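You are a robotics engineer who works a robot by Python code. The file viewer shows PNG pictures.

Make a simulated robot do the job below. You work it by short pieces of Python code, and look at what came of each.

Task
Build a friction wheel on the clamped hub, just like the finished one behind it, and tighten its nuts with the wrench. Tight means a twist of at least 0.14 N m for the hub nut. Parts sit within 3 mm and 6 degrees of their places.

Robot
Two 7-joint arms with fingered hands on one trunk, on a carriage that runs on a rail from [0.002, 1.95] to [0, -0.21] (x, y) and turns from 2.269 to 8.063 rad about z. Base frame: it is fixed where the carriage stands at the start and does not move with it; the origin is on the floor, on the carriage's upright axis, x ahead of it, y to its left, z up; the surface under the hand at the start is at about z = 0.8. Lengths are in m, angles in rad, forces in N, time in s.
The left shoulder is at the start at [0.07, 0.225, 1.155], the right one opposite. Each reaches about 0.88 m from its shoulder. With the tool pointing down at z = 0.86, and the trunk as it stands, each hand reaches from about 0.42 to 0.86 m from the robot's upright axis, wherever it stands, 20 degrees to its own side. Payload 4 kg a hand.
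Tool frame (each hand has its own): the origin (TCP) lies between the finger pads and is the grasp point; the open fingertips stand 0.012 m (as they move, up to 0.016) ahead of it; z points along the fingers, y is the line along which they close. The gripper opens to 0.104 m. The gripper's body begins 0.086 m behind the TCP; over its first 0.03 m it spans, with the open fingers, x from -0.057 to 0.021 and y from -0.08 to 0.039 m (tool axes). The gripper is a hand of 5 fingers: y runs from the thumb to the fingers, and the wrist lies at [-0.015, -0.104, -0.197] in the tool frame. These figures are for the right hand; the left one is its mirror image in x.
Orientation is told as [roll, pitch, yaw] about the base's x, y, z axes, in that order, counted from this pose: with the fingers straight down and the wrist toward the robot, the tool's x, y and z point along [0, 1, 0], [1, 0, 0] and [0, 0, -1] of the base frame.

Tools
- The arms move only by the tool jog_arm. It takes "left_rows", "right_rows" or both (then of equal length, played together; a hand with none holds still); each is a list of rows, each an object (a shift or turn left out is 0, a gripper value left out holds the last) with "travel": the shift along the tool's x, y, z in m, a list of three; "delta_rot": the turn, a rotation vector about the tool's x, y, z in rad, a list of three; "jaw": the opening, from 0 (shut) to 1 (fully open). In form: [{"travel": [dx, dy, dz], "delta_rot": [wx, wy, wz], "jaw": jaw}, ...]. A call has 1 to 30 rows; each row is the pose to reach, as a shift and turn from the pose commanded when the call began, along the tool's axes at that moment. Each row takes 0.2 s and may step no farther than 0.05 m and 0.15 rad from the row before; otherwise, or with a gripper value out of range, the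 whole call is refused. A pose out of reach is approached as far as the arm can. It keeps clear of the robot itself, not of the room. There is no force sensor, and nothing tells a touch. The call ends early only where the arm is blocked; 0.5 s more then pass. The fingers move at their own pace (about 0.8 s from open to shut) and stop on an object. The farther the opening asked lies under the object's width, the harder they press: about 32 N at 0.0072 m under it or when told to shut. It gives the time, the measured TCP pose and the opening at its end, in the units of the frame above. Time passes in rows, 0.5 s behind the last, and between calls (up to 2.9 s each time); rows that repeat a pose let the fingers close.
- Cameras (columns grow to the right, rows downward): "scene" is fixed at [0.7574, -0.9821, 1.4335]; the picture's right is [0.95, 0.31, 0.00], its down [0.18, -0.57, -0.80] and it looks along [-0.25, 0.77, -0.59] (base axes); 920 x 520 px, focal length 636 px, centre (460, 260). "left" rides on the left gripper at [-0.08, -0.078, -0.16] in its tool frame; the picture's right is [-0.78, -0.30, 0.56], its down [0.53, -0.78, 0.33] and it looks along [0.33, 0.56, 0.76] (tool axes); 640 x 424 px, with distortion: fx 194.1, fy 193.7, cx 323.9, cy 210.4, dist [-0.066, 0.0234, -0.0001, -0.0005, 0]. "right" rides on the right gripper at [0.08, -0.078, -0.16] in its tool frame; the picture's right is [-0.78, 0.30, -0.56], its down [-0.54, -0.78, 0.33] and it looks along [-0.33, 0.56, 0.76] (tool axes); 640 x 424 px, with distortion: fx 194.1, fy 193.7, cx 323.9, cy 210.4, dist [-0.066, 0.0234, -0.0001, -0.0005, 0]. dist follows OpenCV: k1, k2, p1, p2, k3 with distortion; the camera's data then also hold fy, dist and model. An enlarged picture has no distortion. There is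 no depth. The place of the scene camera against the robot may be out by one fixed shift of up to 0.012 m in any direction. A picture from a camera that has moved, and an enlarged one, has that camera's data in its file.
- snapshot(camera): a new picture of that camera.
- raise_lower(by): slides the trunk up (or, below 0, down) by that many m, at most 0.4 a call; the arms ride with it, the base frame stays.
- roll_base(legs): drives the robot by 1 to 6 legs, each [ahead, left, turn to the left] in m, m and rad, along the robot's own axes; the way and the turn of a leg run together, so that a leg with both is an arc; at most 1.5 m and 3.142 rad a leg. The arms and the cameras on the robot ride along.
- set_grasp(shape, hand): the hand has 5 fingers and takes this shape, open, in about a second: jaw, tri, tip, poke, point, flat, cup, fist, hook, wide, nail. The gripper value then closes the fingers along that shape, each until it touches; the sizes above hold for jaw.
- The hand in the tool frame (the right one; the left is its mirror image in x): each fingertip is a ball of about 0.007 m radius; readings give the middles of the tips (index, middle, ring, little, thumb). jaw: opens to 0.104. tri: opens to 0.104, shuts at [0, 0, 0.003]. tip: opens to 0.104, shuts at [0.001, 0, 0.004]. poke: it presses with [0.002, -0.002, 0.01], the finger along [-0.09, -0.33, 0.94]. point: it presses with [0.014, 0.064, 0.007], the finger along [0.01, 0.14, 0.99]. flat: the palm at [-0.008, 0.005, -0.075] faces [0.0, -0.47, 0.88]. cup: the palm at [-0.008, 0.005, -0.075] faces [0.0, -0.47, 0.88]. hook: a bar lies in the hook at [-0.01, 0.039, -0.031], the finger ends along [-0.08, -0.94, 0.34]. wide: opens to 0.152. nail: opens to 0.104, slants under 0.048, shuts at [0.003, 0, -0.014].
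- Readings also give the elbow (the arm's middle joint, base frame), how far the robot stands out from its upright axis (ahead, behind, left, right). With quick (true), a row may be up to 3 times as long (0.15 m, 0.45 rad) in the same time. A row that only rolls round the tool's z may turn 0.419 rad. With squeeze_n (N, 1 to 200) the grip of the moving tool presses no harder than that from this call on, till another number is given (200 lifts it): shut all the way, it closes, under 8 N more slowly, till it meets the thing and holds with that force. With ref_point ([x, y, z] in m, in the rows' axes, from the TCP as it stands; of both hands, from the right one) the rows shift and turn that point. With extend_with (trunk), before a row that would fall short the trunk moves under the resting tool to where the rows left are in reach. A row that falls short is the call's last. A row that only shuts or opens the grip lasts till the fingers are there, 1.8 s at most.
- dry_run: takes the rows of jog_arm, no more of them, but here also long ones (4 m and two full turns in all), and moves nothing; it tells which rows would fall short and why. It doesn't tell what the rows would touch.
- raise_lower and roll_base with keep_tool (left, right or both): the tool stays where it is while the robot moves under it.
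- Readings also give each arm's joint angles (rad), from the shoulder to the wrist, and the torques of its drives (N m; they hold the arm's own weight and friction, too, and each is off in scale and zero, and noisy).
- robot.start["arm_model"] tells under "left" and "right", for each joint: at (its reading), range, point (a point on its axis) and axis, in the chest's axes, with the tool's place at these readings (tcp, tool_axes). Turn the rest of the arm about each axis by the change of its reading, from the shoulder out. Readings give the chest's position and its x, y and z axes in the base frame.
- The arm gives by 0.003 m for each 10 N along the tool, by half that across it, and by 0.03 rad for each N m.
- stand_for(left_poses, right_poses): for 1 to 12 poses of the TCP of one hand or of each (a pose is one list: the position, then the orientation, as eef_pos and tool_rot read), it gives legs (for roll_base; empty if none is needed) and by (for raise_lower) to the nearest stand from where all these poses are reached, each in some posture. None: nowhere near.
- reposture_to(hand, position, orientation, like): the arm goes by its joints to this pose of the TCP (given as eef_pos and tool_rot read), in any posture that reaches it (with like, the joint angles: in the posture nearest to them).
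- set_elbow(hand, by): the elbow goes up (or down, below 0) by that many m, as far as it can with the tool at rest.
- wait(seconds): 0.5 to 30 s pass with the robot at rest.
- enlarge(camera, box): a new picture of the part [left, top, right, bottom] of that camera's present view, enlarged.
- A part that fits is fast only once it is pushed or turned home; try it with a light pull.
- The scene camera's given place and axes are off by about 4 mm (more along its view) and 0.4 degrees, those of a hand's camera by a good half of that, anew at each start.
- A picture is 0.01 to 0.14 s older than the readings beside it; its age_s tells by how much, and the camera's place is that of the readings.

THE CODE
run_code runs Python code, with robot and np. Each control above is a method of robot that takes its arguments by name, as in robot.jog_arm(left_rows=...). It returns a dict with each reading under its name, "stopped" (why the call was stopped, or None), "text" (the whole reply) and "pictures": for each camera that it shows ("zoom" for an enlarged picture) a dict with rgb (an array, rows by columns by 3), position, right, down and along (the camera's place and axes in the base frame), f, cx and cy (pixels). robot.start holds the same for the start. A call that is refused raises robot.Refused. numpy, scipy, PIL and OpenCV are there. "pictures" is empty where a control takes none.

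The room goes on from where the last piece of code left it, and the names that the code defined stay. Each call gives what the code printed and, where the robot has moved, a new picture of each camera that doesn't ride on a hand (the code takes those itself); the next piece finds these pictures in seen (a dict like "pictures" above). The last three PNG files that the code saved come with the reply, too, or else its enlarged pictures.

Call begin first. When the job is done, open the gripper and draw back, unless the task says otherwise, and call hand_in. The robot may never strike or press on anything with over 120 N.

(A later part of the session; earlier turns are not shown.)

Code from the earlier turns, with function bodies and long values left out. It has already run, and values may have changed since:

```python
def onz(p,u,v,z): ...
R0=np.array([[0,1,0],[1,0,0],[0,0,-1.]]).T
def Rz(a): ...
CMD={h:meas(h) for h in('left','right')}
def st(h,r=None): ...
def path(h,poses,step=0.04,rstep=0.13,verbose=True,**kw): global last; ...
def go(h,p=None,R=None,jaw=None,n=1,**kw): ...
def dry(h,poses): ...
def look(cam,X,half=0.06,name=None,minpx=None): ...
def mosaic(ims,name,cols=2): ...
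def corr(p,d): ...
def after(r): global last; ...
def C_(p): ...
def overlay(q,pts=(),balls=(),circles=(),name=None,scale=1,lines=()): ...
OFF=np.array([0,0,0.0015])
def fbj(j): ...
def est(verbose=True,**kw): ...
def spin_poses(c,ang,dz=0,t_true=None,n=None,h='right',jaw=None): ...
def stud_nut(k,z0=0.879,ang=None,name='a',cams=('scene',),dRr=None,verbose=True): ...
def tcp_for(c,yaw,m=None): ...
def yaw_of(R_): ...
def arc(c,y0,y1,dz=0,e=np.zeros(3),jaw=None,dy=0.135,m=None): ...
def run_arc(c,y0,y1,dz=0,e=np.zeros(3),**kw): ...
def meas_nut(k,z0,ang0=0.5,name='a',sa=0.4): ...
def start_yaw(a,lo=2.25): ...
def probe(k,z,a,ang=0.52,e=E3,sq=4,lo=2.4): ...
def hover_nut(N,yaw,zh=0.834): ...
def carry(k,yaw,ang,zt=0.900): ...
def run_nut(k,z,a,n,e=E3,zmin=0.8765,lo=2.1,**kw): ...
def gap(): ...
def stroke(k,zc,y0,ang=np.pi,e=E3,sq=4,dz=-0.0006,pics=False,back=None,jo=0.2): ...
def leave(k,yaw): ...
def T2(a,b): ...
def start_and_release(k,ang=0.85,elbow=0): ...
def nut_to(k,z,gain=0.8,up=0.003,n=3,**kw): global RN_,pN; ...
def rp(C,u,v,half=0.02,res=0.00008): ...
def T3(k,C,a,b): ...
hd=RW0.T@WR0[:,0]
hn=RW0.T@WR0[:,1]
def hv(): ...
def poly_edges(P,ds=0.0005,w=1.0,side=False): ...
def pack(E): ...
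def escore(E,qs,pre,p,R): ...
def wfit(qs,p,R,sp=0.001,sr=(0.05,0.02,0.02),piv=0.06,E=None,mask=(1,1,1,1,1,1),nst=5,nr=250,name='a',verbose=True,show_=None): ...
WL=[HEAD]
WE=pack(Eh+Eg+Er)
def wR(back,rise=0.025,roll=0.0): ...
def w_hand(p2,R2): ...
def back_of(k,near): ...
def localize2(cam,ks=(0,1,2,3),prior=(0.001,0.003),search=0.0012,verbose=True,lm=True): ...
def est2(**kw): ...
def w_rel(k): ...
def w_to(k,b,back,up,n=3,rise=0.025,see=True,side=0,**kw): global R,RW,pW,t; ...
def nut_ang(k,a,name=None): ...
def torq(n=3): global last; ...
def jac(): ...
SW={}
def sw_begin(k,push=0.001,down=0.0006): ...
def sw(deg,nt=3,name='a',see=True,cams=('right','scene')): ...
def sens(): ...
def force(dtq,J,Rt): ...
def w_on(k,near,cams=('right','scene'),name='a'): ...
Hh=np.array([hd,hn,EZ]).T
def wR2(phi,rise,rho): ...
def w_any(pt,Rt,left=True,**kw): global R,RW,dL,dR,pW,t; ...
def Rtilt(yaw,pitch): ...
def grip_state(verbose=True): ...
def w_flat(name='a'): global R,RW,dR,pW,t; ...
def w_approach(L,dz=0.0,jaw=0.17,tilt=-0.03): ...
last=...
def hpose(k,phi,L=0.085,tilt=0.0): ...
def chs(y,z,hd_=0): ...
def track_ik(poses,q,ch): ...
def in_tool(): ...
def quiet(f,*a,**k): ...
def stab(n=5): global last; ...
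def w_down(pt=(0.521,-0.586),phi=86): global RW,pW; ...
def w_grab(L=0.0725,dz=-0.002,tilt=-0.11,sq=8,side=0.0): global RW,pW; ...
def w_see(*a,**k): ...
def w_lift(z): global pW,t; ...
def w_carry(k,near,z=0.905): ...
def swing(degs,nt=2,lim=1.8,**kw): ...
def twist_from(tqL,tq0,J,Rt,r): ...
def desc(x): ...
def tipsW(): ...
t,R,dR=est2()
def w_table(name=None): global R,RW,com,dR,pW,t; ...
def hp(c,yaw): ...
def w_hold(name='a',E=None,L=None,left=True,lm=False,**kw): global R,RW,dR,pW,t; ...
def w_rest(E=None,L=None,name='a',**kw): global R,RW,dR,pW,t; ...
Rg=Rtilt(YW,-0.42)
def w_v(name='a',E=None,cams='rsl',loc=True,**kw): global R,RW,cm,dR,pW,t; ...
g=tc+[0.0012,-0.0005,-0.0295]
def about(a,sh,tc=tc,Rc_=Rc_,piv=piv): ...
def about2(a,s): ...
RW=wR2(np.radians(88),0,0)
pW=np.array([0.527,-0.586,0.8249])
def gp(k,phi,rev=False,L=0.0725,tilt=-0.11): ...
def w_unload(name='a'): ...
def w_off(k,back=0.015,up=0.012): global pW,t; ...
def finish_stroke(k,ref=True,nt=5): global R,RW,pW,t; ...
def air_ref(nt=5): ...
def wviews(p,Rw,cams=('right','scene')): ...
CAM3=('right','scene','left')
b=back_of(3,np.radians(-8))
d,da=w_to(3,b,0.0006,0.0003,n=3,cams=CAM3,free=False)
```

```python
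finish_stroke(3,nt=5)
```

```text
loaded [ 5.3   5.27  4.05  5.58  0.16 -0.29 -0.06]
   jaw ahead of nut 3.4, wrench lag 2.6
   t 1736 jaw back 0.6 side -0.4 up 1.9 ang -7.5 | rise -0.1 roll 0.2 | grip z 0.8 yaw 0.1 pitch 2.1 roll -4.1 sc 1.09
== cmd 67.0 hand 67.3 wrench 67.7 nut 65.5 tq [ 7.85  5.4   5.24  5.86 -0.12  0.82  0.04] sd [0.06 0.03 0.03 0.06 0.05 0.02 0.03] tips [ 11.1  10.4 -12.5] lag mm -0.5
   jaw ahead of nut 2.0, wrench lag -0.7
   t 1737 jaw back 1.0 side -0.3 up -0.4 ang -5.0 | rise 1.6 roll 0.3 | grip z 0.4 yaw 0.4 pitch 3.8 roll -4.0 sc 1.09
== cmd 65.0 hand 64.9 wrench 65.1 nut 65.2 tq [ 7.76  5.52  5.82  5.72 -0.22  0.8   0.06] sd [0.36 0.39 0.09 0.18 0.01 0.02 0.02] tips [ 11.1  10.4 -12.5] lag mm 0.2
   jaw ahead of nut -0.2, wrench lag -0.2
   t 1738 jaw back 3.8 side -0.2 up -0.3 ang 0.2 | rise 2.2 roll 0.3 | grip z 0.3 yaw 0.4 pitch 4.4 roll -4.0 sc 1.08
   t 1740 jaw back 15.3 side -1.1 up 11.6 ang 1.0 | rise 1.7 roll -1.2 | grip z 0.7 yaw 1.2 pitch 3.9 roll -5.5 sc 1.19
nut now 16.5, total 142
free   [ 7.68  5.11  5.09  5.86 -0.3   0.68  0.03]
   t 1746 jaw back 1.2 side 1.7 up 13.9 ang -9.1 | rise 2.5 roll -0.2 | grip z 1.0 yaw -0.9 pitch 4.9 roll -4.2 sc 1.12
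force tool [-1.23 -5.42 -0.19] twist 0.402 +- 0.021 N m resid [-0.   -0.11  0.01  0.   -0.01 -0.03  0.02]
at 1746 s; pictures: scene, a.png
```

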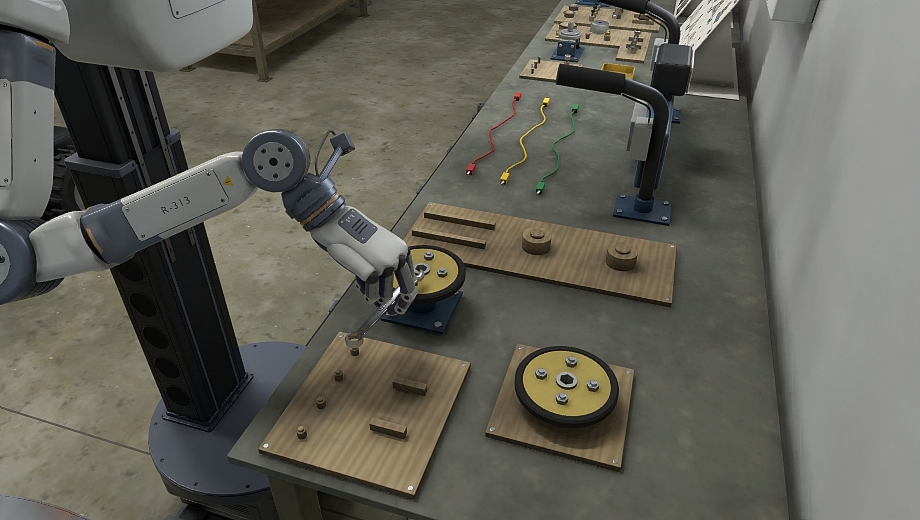

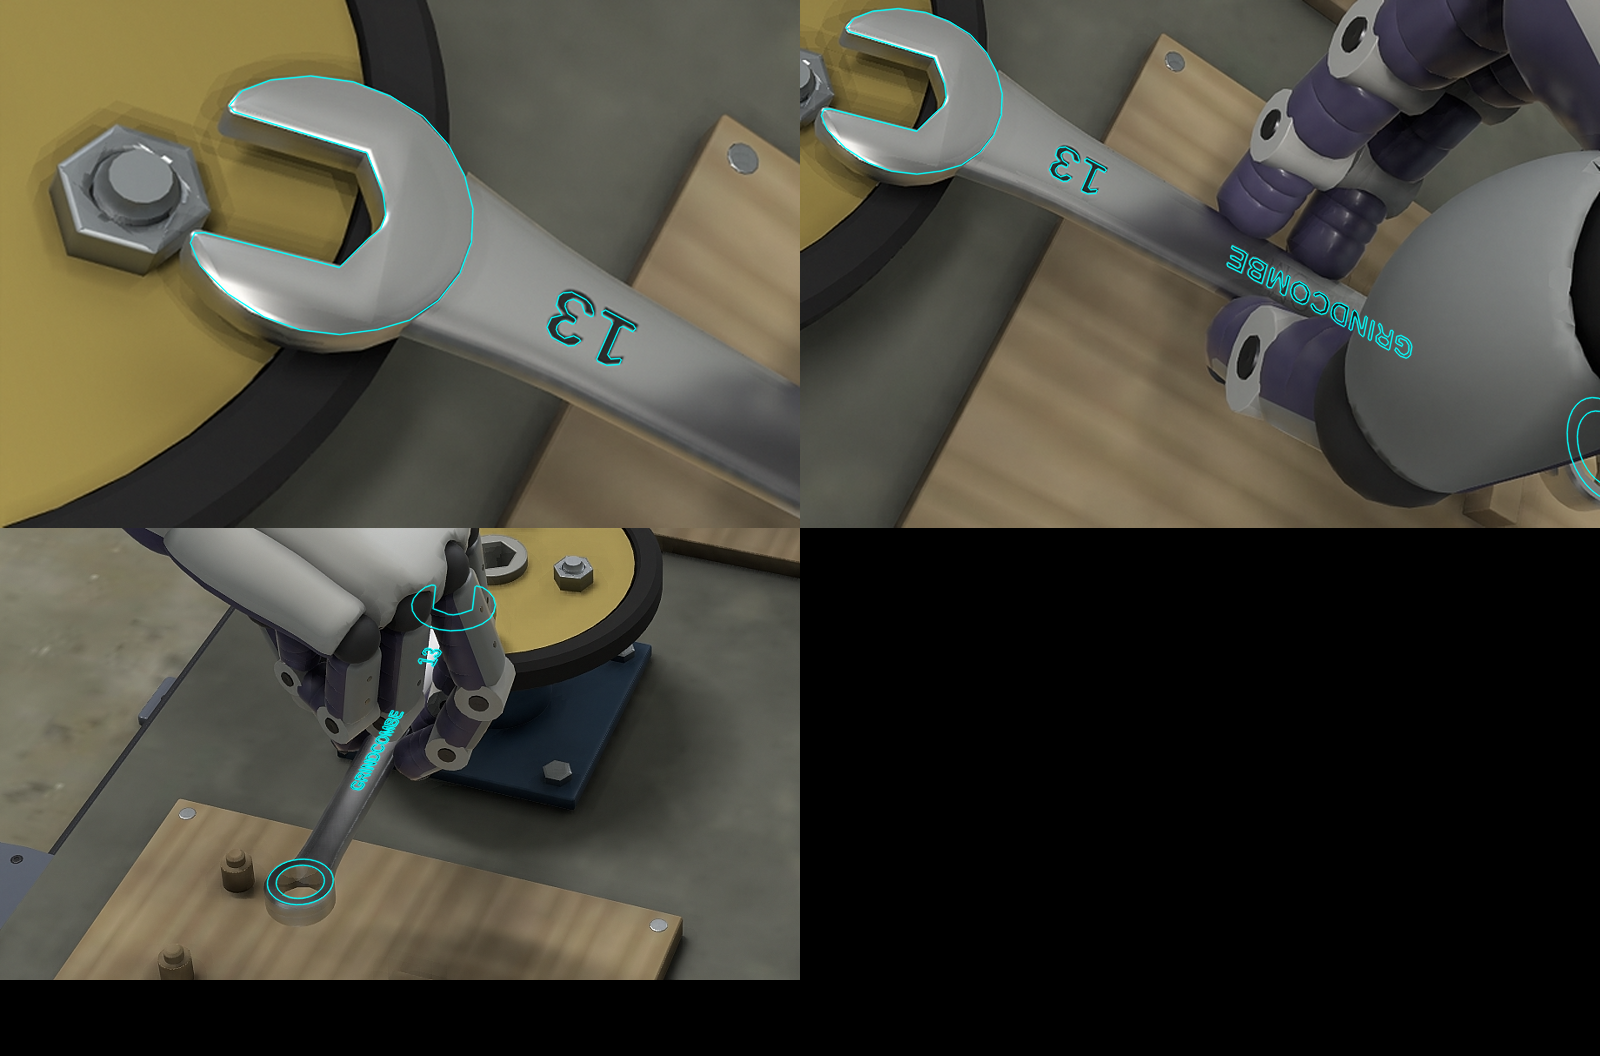

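```python
def w_home(pt=(0.524,-0.586),phi=85,z=0.84):
    global pW,RW,t,R
    w_lift(0.90);b0=np.arctan2(*(RW@hd)[1::-1]);c0=pW+RW@hd*0.0725
    ph=np.radians(phi);c1=np.r_[pt,0.90]+0.0725*np.array([np.cos(ph),np.sin(ph),0]);P=[]
    for s in np.linspace(0,1,7)[1:]:
        Rt=wR2(b0+(ph-b0)*s,0,0);c=c0+(c1-c0)*min(1,s*1.6);P.append((*w_hand(c-Rt@hd*0.0725,Rt),None,max(3,int(abs(ph-b0)/6/0.09))))
    Rt=wR2(ph,0,0);p_=np.r_[pt,z];P.append((*w_hand(p_,Rt),None,6))
    tx=dry('right',[(p[0],p[1],None,1) for p in P])
    if 'short' in tx: print(tx[:400]);return False
    ok=path('right',P);pW,RW=p_,Rt;w_flat();in_tool();return ok
print(w_home())
```

```text
right hand would fall short: row 6, 7 (row 6: joint 6, 7 at its end (1 is at the shoulder); short by 0.002 m and 0.908 rad; another posture of the arm reaches the last pose; with extend_with the robot looks for a place from which the rows are in reach)
right fingertips at the last pose, as now bent (base frame): [[0.515, -0.521, 0.84], [0.517, -0.503, 0.839], [0.539, -0.483, 0.906], [0.543, -0.471
False
at 1747 s; pictures: scene
```

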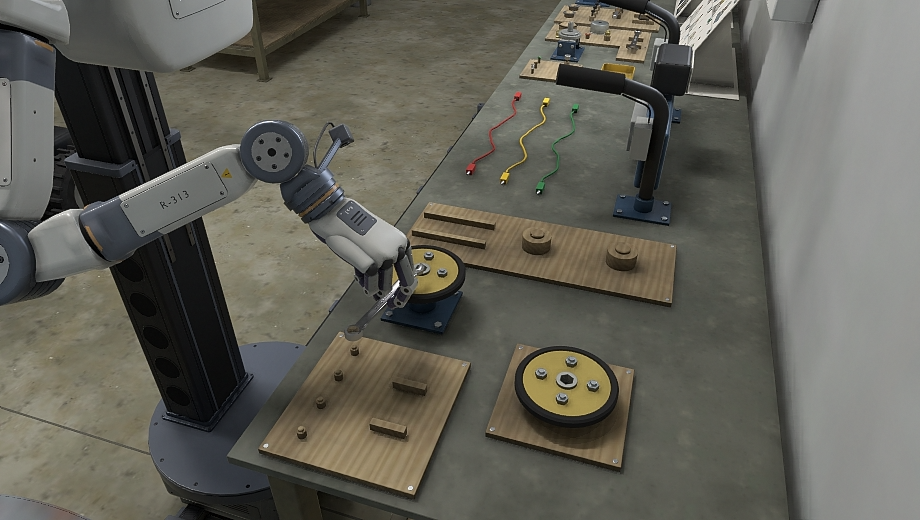

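```python
def w_goto(c,phi,n=None,rise=0.0):
    """carry: wrench middle to c, handle azimuth phi (deg); open loop"""
    global pW,RW,t,R
    b0=np.arctan2(*(RW@hd)[1::-1]);c0=pW+RW@hd*0.0725;ph=np.radians(phi);db=(ph-b0+np.pi)%(2*np.pi)-np.pi;P=[];c=np.array(c)
    n=n or max(4,int(abs(db)/0.09),int(np.linalg.norm(c-c0)/0.015));m=max(1,int(abs(db)/0.4))
    for s in np.linspace(0,1,m+1)[1:]:
        Rt=wR2(b0+db*s,rise,0);p_=c0+(c-c0)*s-Rt@hd*0.0725;P.append((*w_hand(p_,Rt),None,int(np.ceil(n/m))))
    tx=dry('right',[(p[0],p[1],None,1) for p in P])
    if 'short' in tx: print(tx[:300]);return False
    ok=path('right',P);D=Rt@RW.T;t=p_+D@(t-pW);R=D@R;pW,RW=p_,Rt;return ok
w_goto([0.53,-0.49,0.90],-10);print(last['right_elbow'])
after(robot.set_elbow(hand='right',by=0.1));print(last['right_elbow'],last['right_joint angles']);st('right')
```

```text
right t 1750.7 p [ 0.5302 -0.4859  0.9027] rpy [ 0.089 -0.079  1.409] open 0.0105 err mm [-1.1  1.4 -0.3] er [0.004 0.008 0.003] q [0.597, 0.791, -0.536, 1.311, 1.63, -1.442, -1.248] 
[0.2266, -0.648, 1.0941]
[0.2479, -0.6883, 1.1888] [1.026, 0.995, -1.346, 1.312, 2.115, -1.091, -1.367]
right t 1752.4 p [ 0.5304 -0.488   0.9027] rpy [ 0.083 -0.08   1.408] open 0.0104 err mm [0. 0. 0.] er [0. 0. 0.] q [1.026, 0.995, -1.346, 1.312, 2.115, -1.091, -1.367]
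at 1752 s; pictures: scene
```

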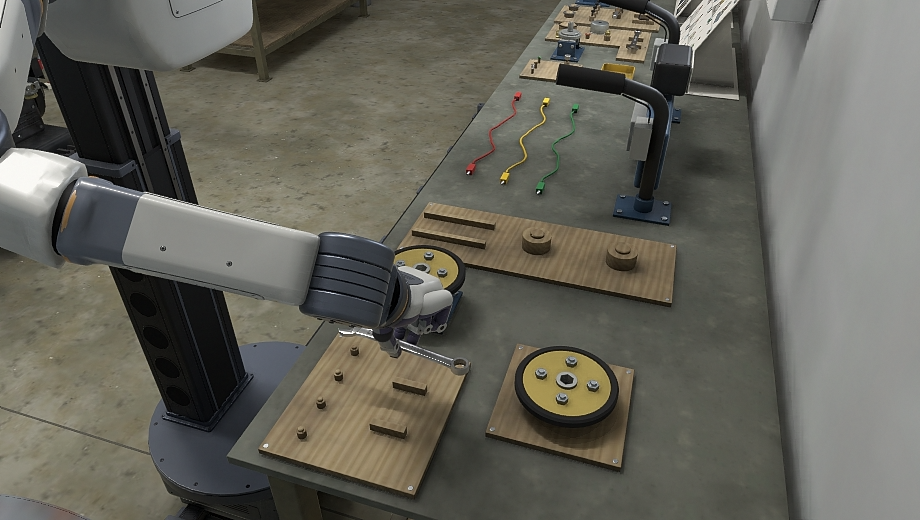

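```python
if w_goto([0.53,-0.514,0.875],60) and w_goto([0.528,-0.514,0.84],85,n=8):
    w_flat();in_tool()
```

```text
right t 1755.9 p [ 0.5286 -0.5126  0.8776] rpy [ 0.086 -0.087  2.63 ] open 0.0 err mm [ 0.9  0.3 -0.1] er [0.001 0.008 0.001] q [1.189, 0.555, -1.531, 0.716, 1.874, -1.845, -2.445] 
right t 1757.9 p [ 0.5262 -0.5123  0.8427] rpy [ 0.086 -0.085  3.066] open 0.0 err mm [0.9 1.5 0. ] er [-0.003  0.005  0.   ] q [1.189, 0.449, -1.682, 0.675, 1.724, -1.847, -2.803] 
right loc ns1:0.3 ns3:0.2 fs3:0.2 d [-0.8 -1.1 -1.3 -0.2 -0.4  3.6]
  true-cmd mm [-0.9 -0.7  0.2] rot [-0.004  0.005 -0.003]  true-read [-1.8 -2.2  0.2]
wrench [ 0.5215 -0.5876  0.8374] jaw back 98.1 handle rise -4.5 roll -1.3 score 0.73
   tips in wrench frame (L, side, above mid) mm [[63.4, 7.3, 8.8], [81.5, 8.1, 9.7], [71.8, 0.7, 10.5]]
   t 1758 in tool [-2.5 -6.2  9.3] yaw -2.4 pitch 0.6 roll -5.9
at 1758 s; pictures: scene, a.png
```

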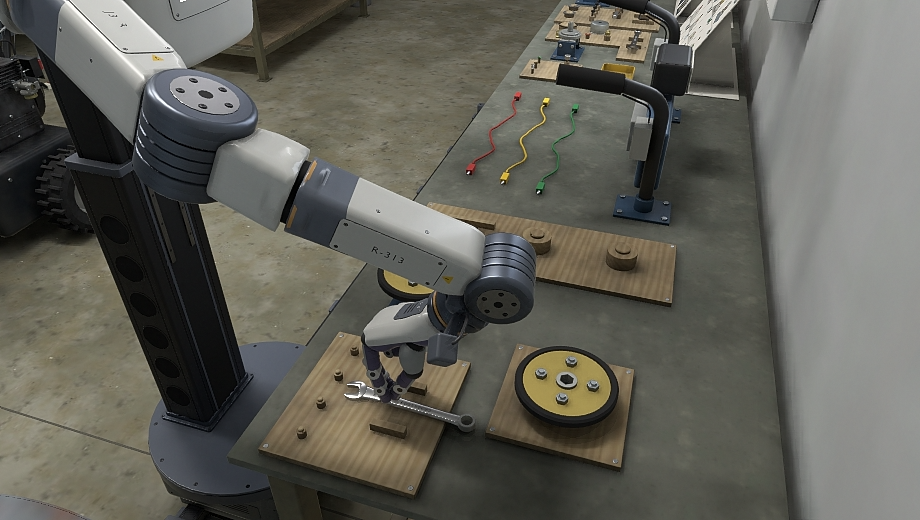

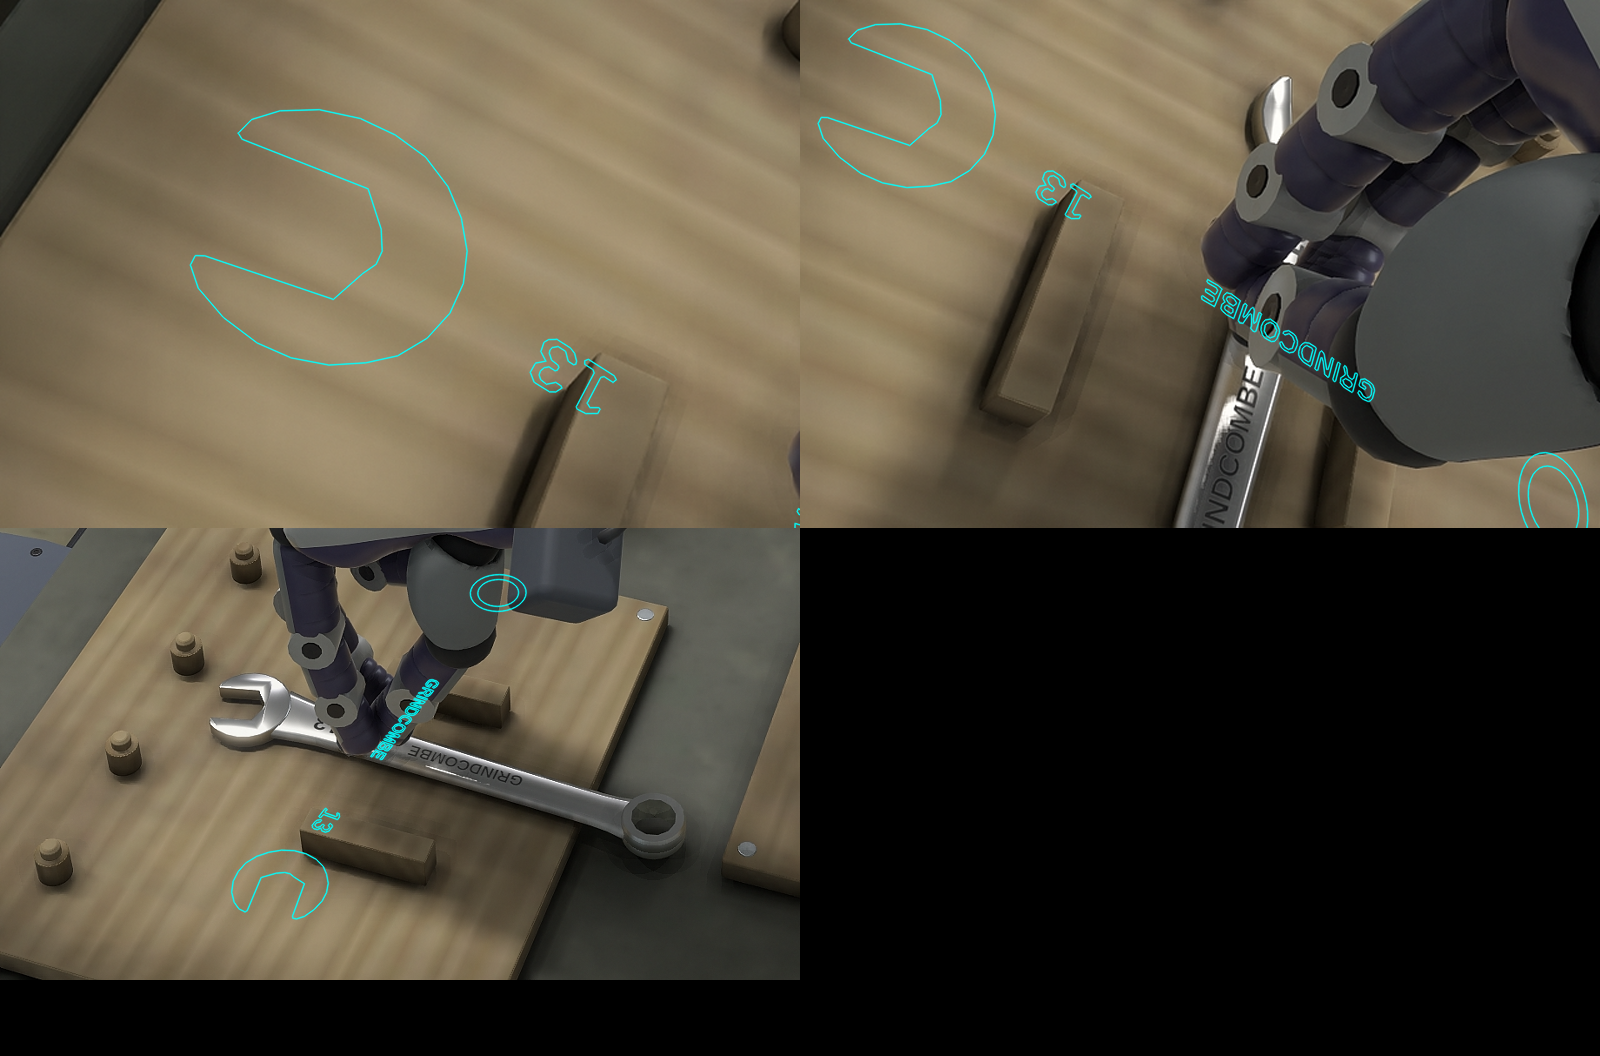

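```python
tc,Rc_=CMD['right'];path('right',[(tc+[0,0,0.07],Rc_,0.25,5),(np.array([0.55,-0.50,0.95]),Rz(2.4)@R0,None,7),(np.array([0.57,-0.50,0.96]),Rz(1.45)@R0,None,8)])
after(robot.set_grasp(shape='nail',hand='right'));go('right',jaw=0.22,n=2)
t,R,dR=est(skip=('stud','ns2'));dL=quiet(localize2,'left',prior=(0.002,0.005),search=0.002)
c=np.array([0.56,-0.51,0.81]);qs=[corr(look('right',c,0.10),dR),C_(look('scene',c,0.075)),corr(look('left',c,0.10),dL)]
mosaic(qs,'a')
```

```text
right t 1762.4 p [ 0.5692 -0.4996  0.9607] rpy [0.002 0.002 1.447] open 0.0257 err mm [-0.8  0.4  0.7] er [-0.002  0.002 -0.003] q [1.21, 0.977, -1.395, 1.299, 2.04, -1.168, -1.311] 
right t 1765.8 p [ 0.5693 -0.4995  0.9606] rpy [0.001 0.003 1.451] open 0.0217 err mm [0.  0.1 0.1] er [0. 0. 0.] q [1.21, 0.977, -1.395, 1.299, 2.042, -1.169, -1.314] 
right loc ns0:0.2 ns1:0.5 ns3:0.1 fs0:0.3 fs2:1.6 d [ 0.4  0.3 -0.3  1.2 -2.   2. ]
  true-cmd mm [-0.8  0.6 -0.5] rot [ 0.002 -0.    -0.001]  true-read [-0.8  0.5 -0.6]
at 1766 s; pictures: scene, a.png
```

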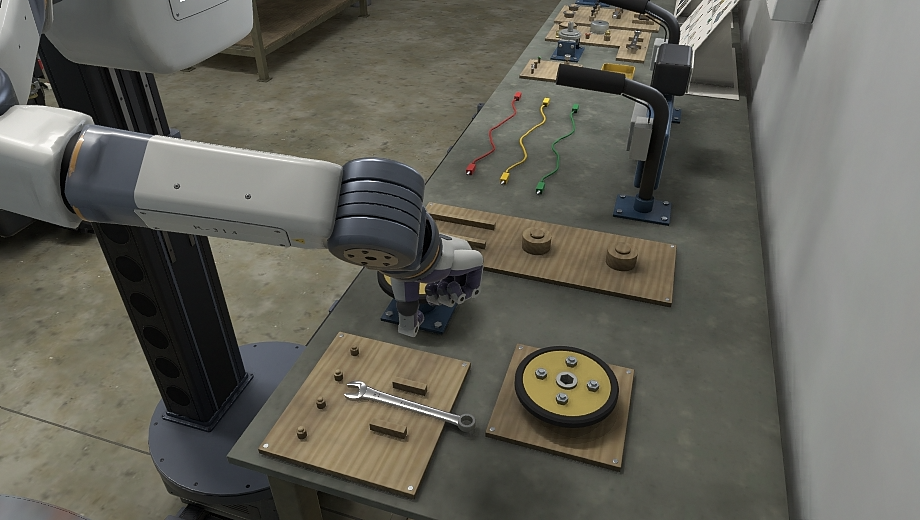

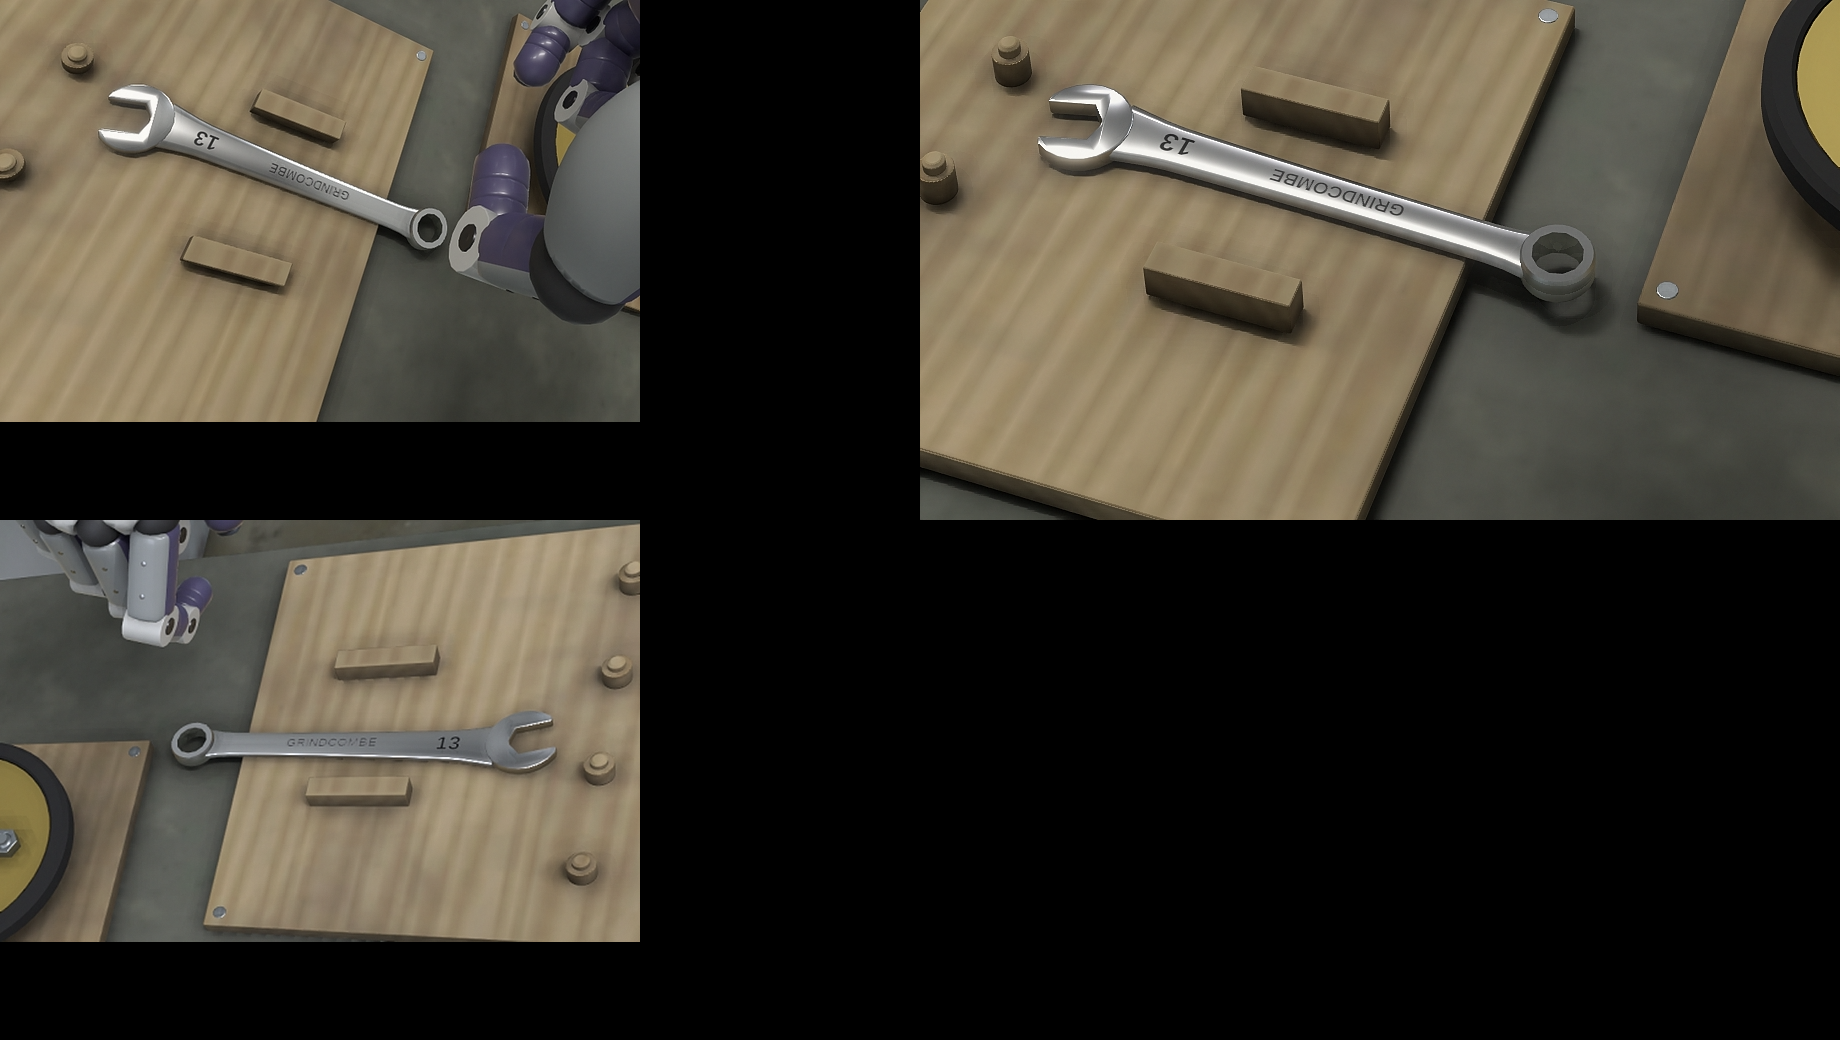

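```python
qS=qs[1];j0=onz(qS,165,122,0.8132);r0=onz(qS,637,248,0.815);print(j0,r0)
phi=np.arctan2(*(r0-j0)[1::-1]);pW,RW=wfit(qs,j0,wR2(phi,0,0),sp=0.001,sr=(0.02,0.01,0.015),piv=0.07,nr=1200)
cm=pW+RW@hd*0.0725+RW[:,2]*-0.0026;print(cm,np.degrees(np.arctan2(*(RW@hd)[1::-1])))
for n,uv,z in [('board edge',(562,218),0.808),('board edge2',(440,510),0.808),('board NE',(654,6),0.808),('fin corner',(718,303),0.808),('fin edge',(826,0),0.808),('fin S',(918,352),0.808),('rest S SE',(367,305),0.8198),('rest S NE',(382,281),0.8198),('rest N SE',(459,122),0.8198),('rest N SW',(322,88),0.8198),('peg',(90,45),0.826),('peg',(14,160),0.826)]:
    print(n,np.round(onz(qS,*uv,z),4))
```

```text
[ 0.4692 -0.5023  0.8132] [ 0.6173 -0.5055  0.815 ]
wrench [ 0.4669 -0.5028  0.8134] jaw back 12.8 handle rise -0.2 roll 0.1 score 5.67
[ 0.5394 -0.505   0.8106] -1.734096415911624
board edge [ 0.5918 -0.4962  0.808 ]
board edge2 [ 0.5921 -0.5978  0.808 ]
board NE [ 0.5925 -0.407   0.808 ]
fin corner [ 0.6431 -0.5115  0.808 ]
fin edge [ 0.6434 -0.3877  0.808 ]
fin S [ 0.7002 -0.5105  0.808 ]
rest S SE [ 0.5536 -0.5509  0.8198]
rest S NE [ 0.5545 -0.542   0.8198]
rest N SE [ 0.5547 -0.4809  0.8198]
rest N SW [ 0.5112 -0.4809  0.8198]
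peg [ 0.4408 -0.4916  0.826 ]
peg [ 0.4402 -0.5389  0.826 ]
at 1766 s; pictures: a.png
```

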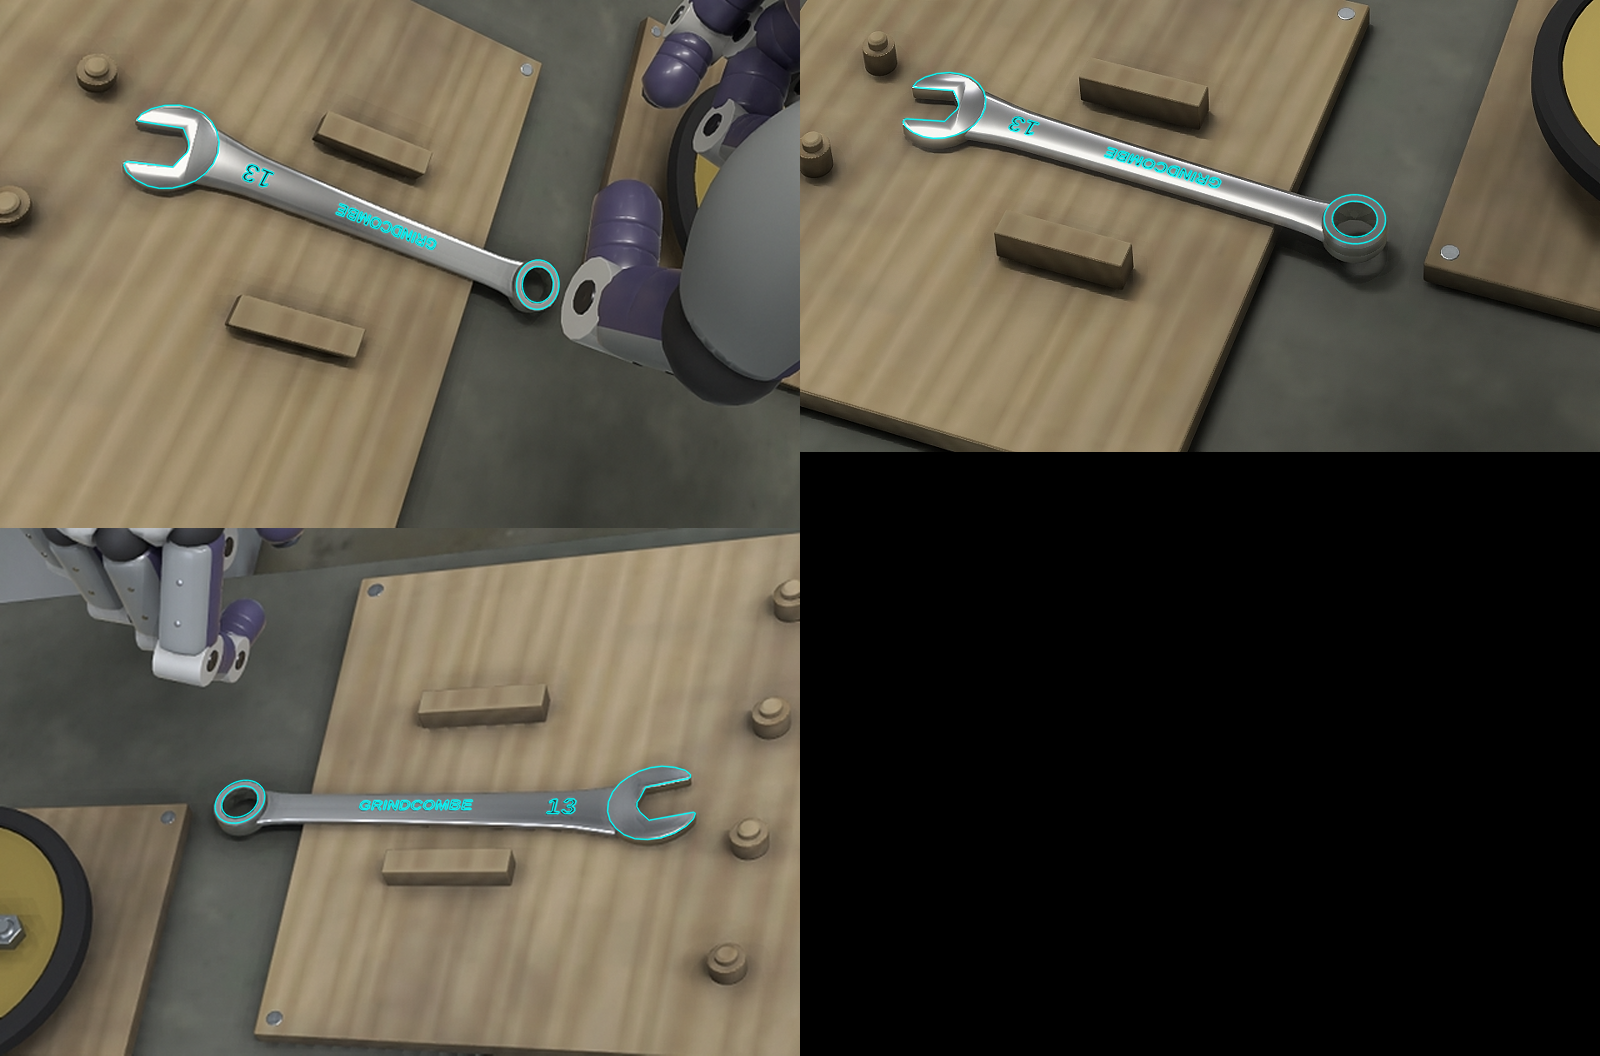

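```python
def w_v(name='a',E=None,loc=True,**kw):
    global t,R,dR,pW,RW,cm
    if loc: t,R,dR=quiet(est,skip=('stud','ns2'))
    hw=RW@hd;c=pW+hw*0.075
    qs=[C_(look('scene',c,0.065)),corr(look('right',pW+hw*0.035,0.05),dR),corr(look('left',c,0.08),dL)]
    a=dict(sp=0.001,sr=(0.1,0.02,0.03),piv=0.0725,nr=2000,nst=8);a.update(kw)
    pW,RW=wfit(qs,pW,RW,E=E or WE,name=None,verbose=False,**a)
    T=tipsW();cm=pW+RW@hd*0.0725+RW[:,2]*-0.0026;hw=RW@hd
    print('t %.0f jaw'%last['time'],np.round(pW,4),'com',np.round(cm,4),'phi %.1f rise %.1f rho %.1f'%(np.degrees(np.arctan2(hw[1],hw[0])),np.degrees(np.arcsin(hw[2])),np.degrees(np.arctan2((RW@hn)[2],RW[2,2]))),'tips',np.round((T[[0,4]]-cm)@RW@Hh*1000,1).tolist())
    if name: mosaic([overlay(q,balls=[(x,0.007) for x in T[[0,4]]],lines=[pW+l@RW.T for l in WL]) for q in qs],name)
def nail_at(L,zs=0.808,tilt=-0.03,jaw=0.2):
    global g,Rg
    hw=RW@hd;ph=np.arctan2(hw[1],hw[0]);Rg=Rtilt(ph+np.pi/2,tilt);G=np.r_[(pW+hw*L)[:2],zs+0.0072]
    F=np.array([0.0029,-0.0007,-0.0146]);g=G-Rg@F+OFF
    path('right',[(g+[0,0,0.025],Rg,jaw,6)],verbose=False);w_v(None,sr=(0.02,0.01,0.02),nr=600,nst=4)
    hw=RW@hd;G=np.r_[(pW+hw*L)[:2],zs+0.0072];g=CMD['right'][0]+G-tipsW()[[0,4]].mean(0)
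    path('right',[(g+[0,0,0.005],Rg,None,3),(g,Rg,None,2)]);print(last['right_joint torques'])
nail_at(0.106);w_v(sr=(0.02,0.01,0.02))
```

```text
t 1768 jaw [ 0.467  -0.5029  0.8136] com [ 0.5394 -0.505   0.8106] phi -1.6 rise -0.3 rho -1.5 tips [[32.4, 18.6, 29.3], [34.0, -18.6, 28.9]]
right t 1768.8 p [ 0.5762 -0.5046  0.8023] rpy [-0.004 -0.033  1.537] open 0.0215 err mm [ 0.2  1.  -0.5] er [ 0.003 -0.004 -0.004] q [0.977, 0.702, -1.368, 0.777, 2.133, -1.155, -1.787] 
[15.15, 4.46, 6.04, 0.79, 0.76, -0.08, 0.02]
t 1769 jaw [ 0.4671 -0.5028  0.8133] com [ 0.5396 -0.5051  0.8106] phi -1.8 rise -0.1 rho -0.3 tips [[32.7, 18.6, 5.0], [34.4, -18.6, 5.4]]
at 1769 s; pictures: scene, a.png
```

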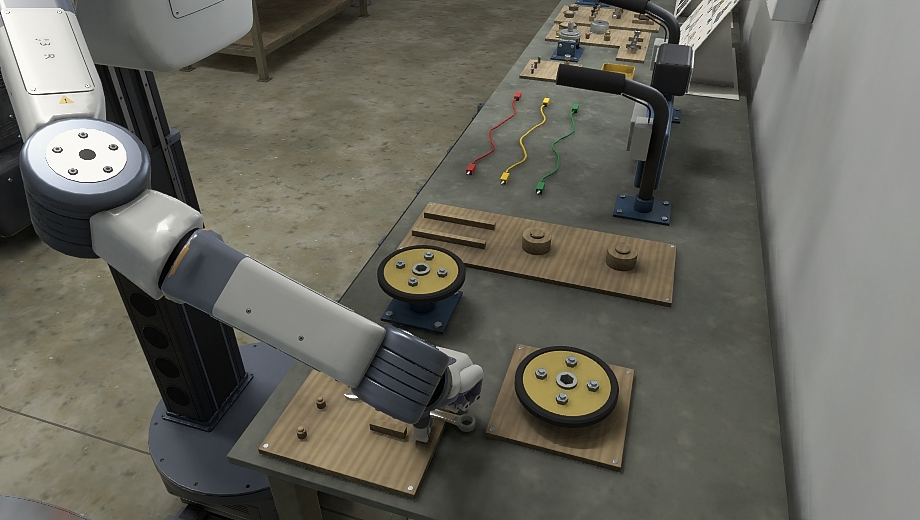

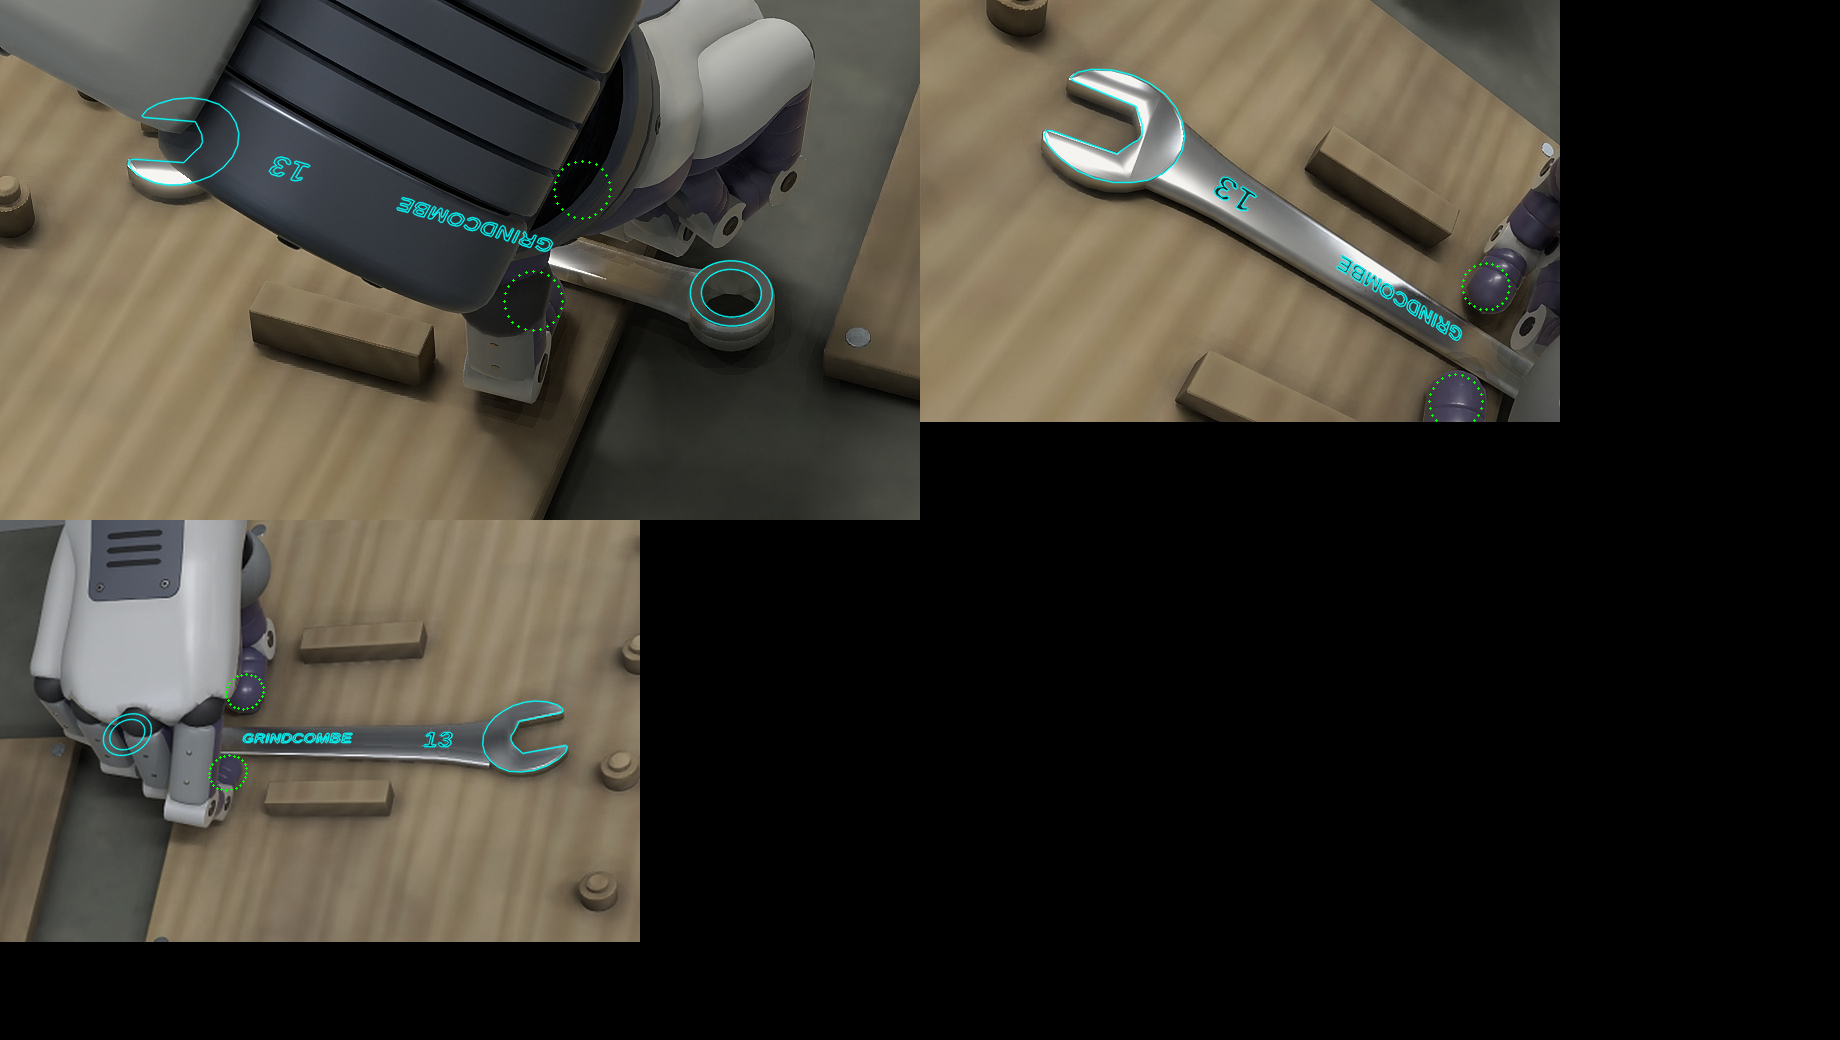

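```python
g=g-[0,0,0.0009]
path('right',[(g,Rg,None,1),(g,Rg,0.0,1),(g,Rg,0.0,4)],squeeze_n=5);print(last['right_joint torques'],np.array(last['right_fingertips'])[[0,4]].tolist())
path('right',[(g+[0,0,0.006],Rg,None,2)]);w_v(sr=(0.15,0.03,0.02))
```

```text
right t 1770.4 p [ 0.5763 -0.5043  0.8023] rpy [-0.002 -0.029  1.537] open 0.0078 err mm [0.3 1.3 0.4] er [-0.001 -0.002 -0.004] q [0.977, 0.7, -1.368, 0.775, 2.133, -1.155, -1.787] 
[15.23, 5.3, 5.27, 0.74, 0.5, -0.14, -0.01] [[0.0041, 0.0101, -0.0133], [0.0035, -0.0127, -0.0149]]
right t 1771.3 p [ 0.5768 -0.5047  0.8079] rpy [-0.002 -0.029  1.537] open 0.0067 err mm [0.8 0.9 0. ] er [-0.001 -0.002 -0.004] q [0.981, 0.714, -1.367, 0.799, 2.128, -1.154, -1.773] 
t 1771 jaw [ 0.4661 -0.5027  0.8137] com [ 0.5385 -0.5068  0.813 ] phi -3.2 rise 1.5 rho -0.7 tips [[32.5, 13.0, 5.2], [34.5, -11.2, 6.2]]
at 1771 s; pictures: scene, a.png
```

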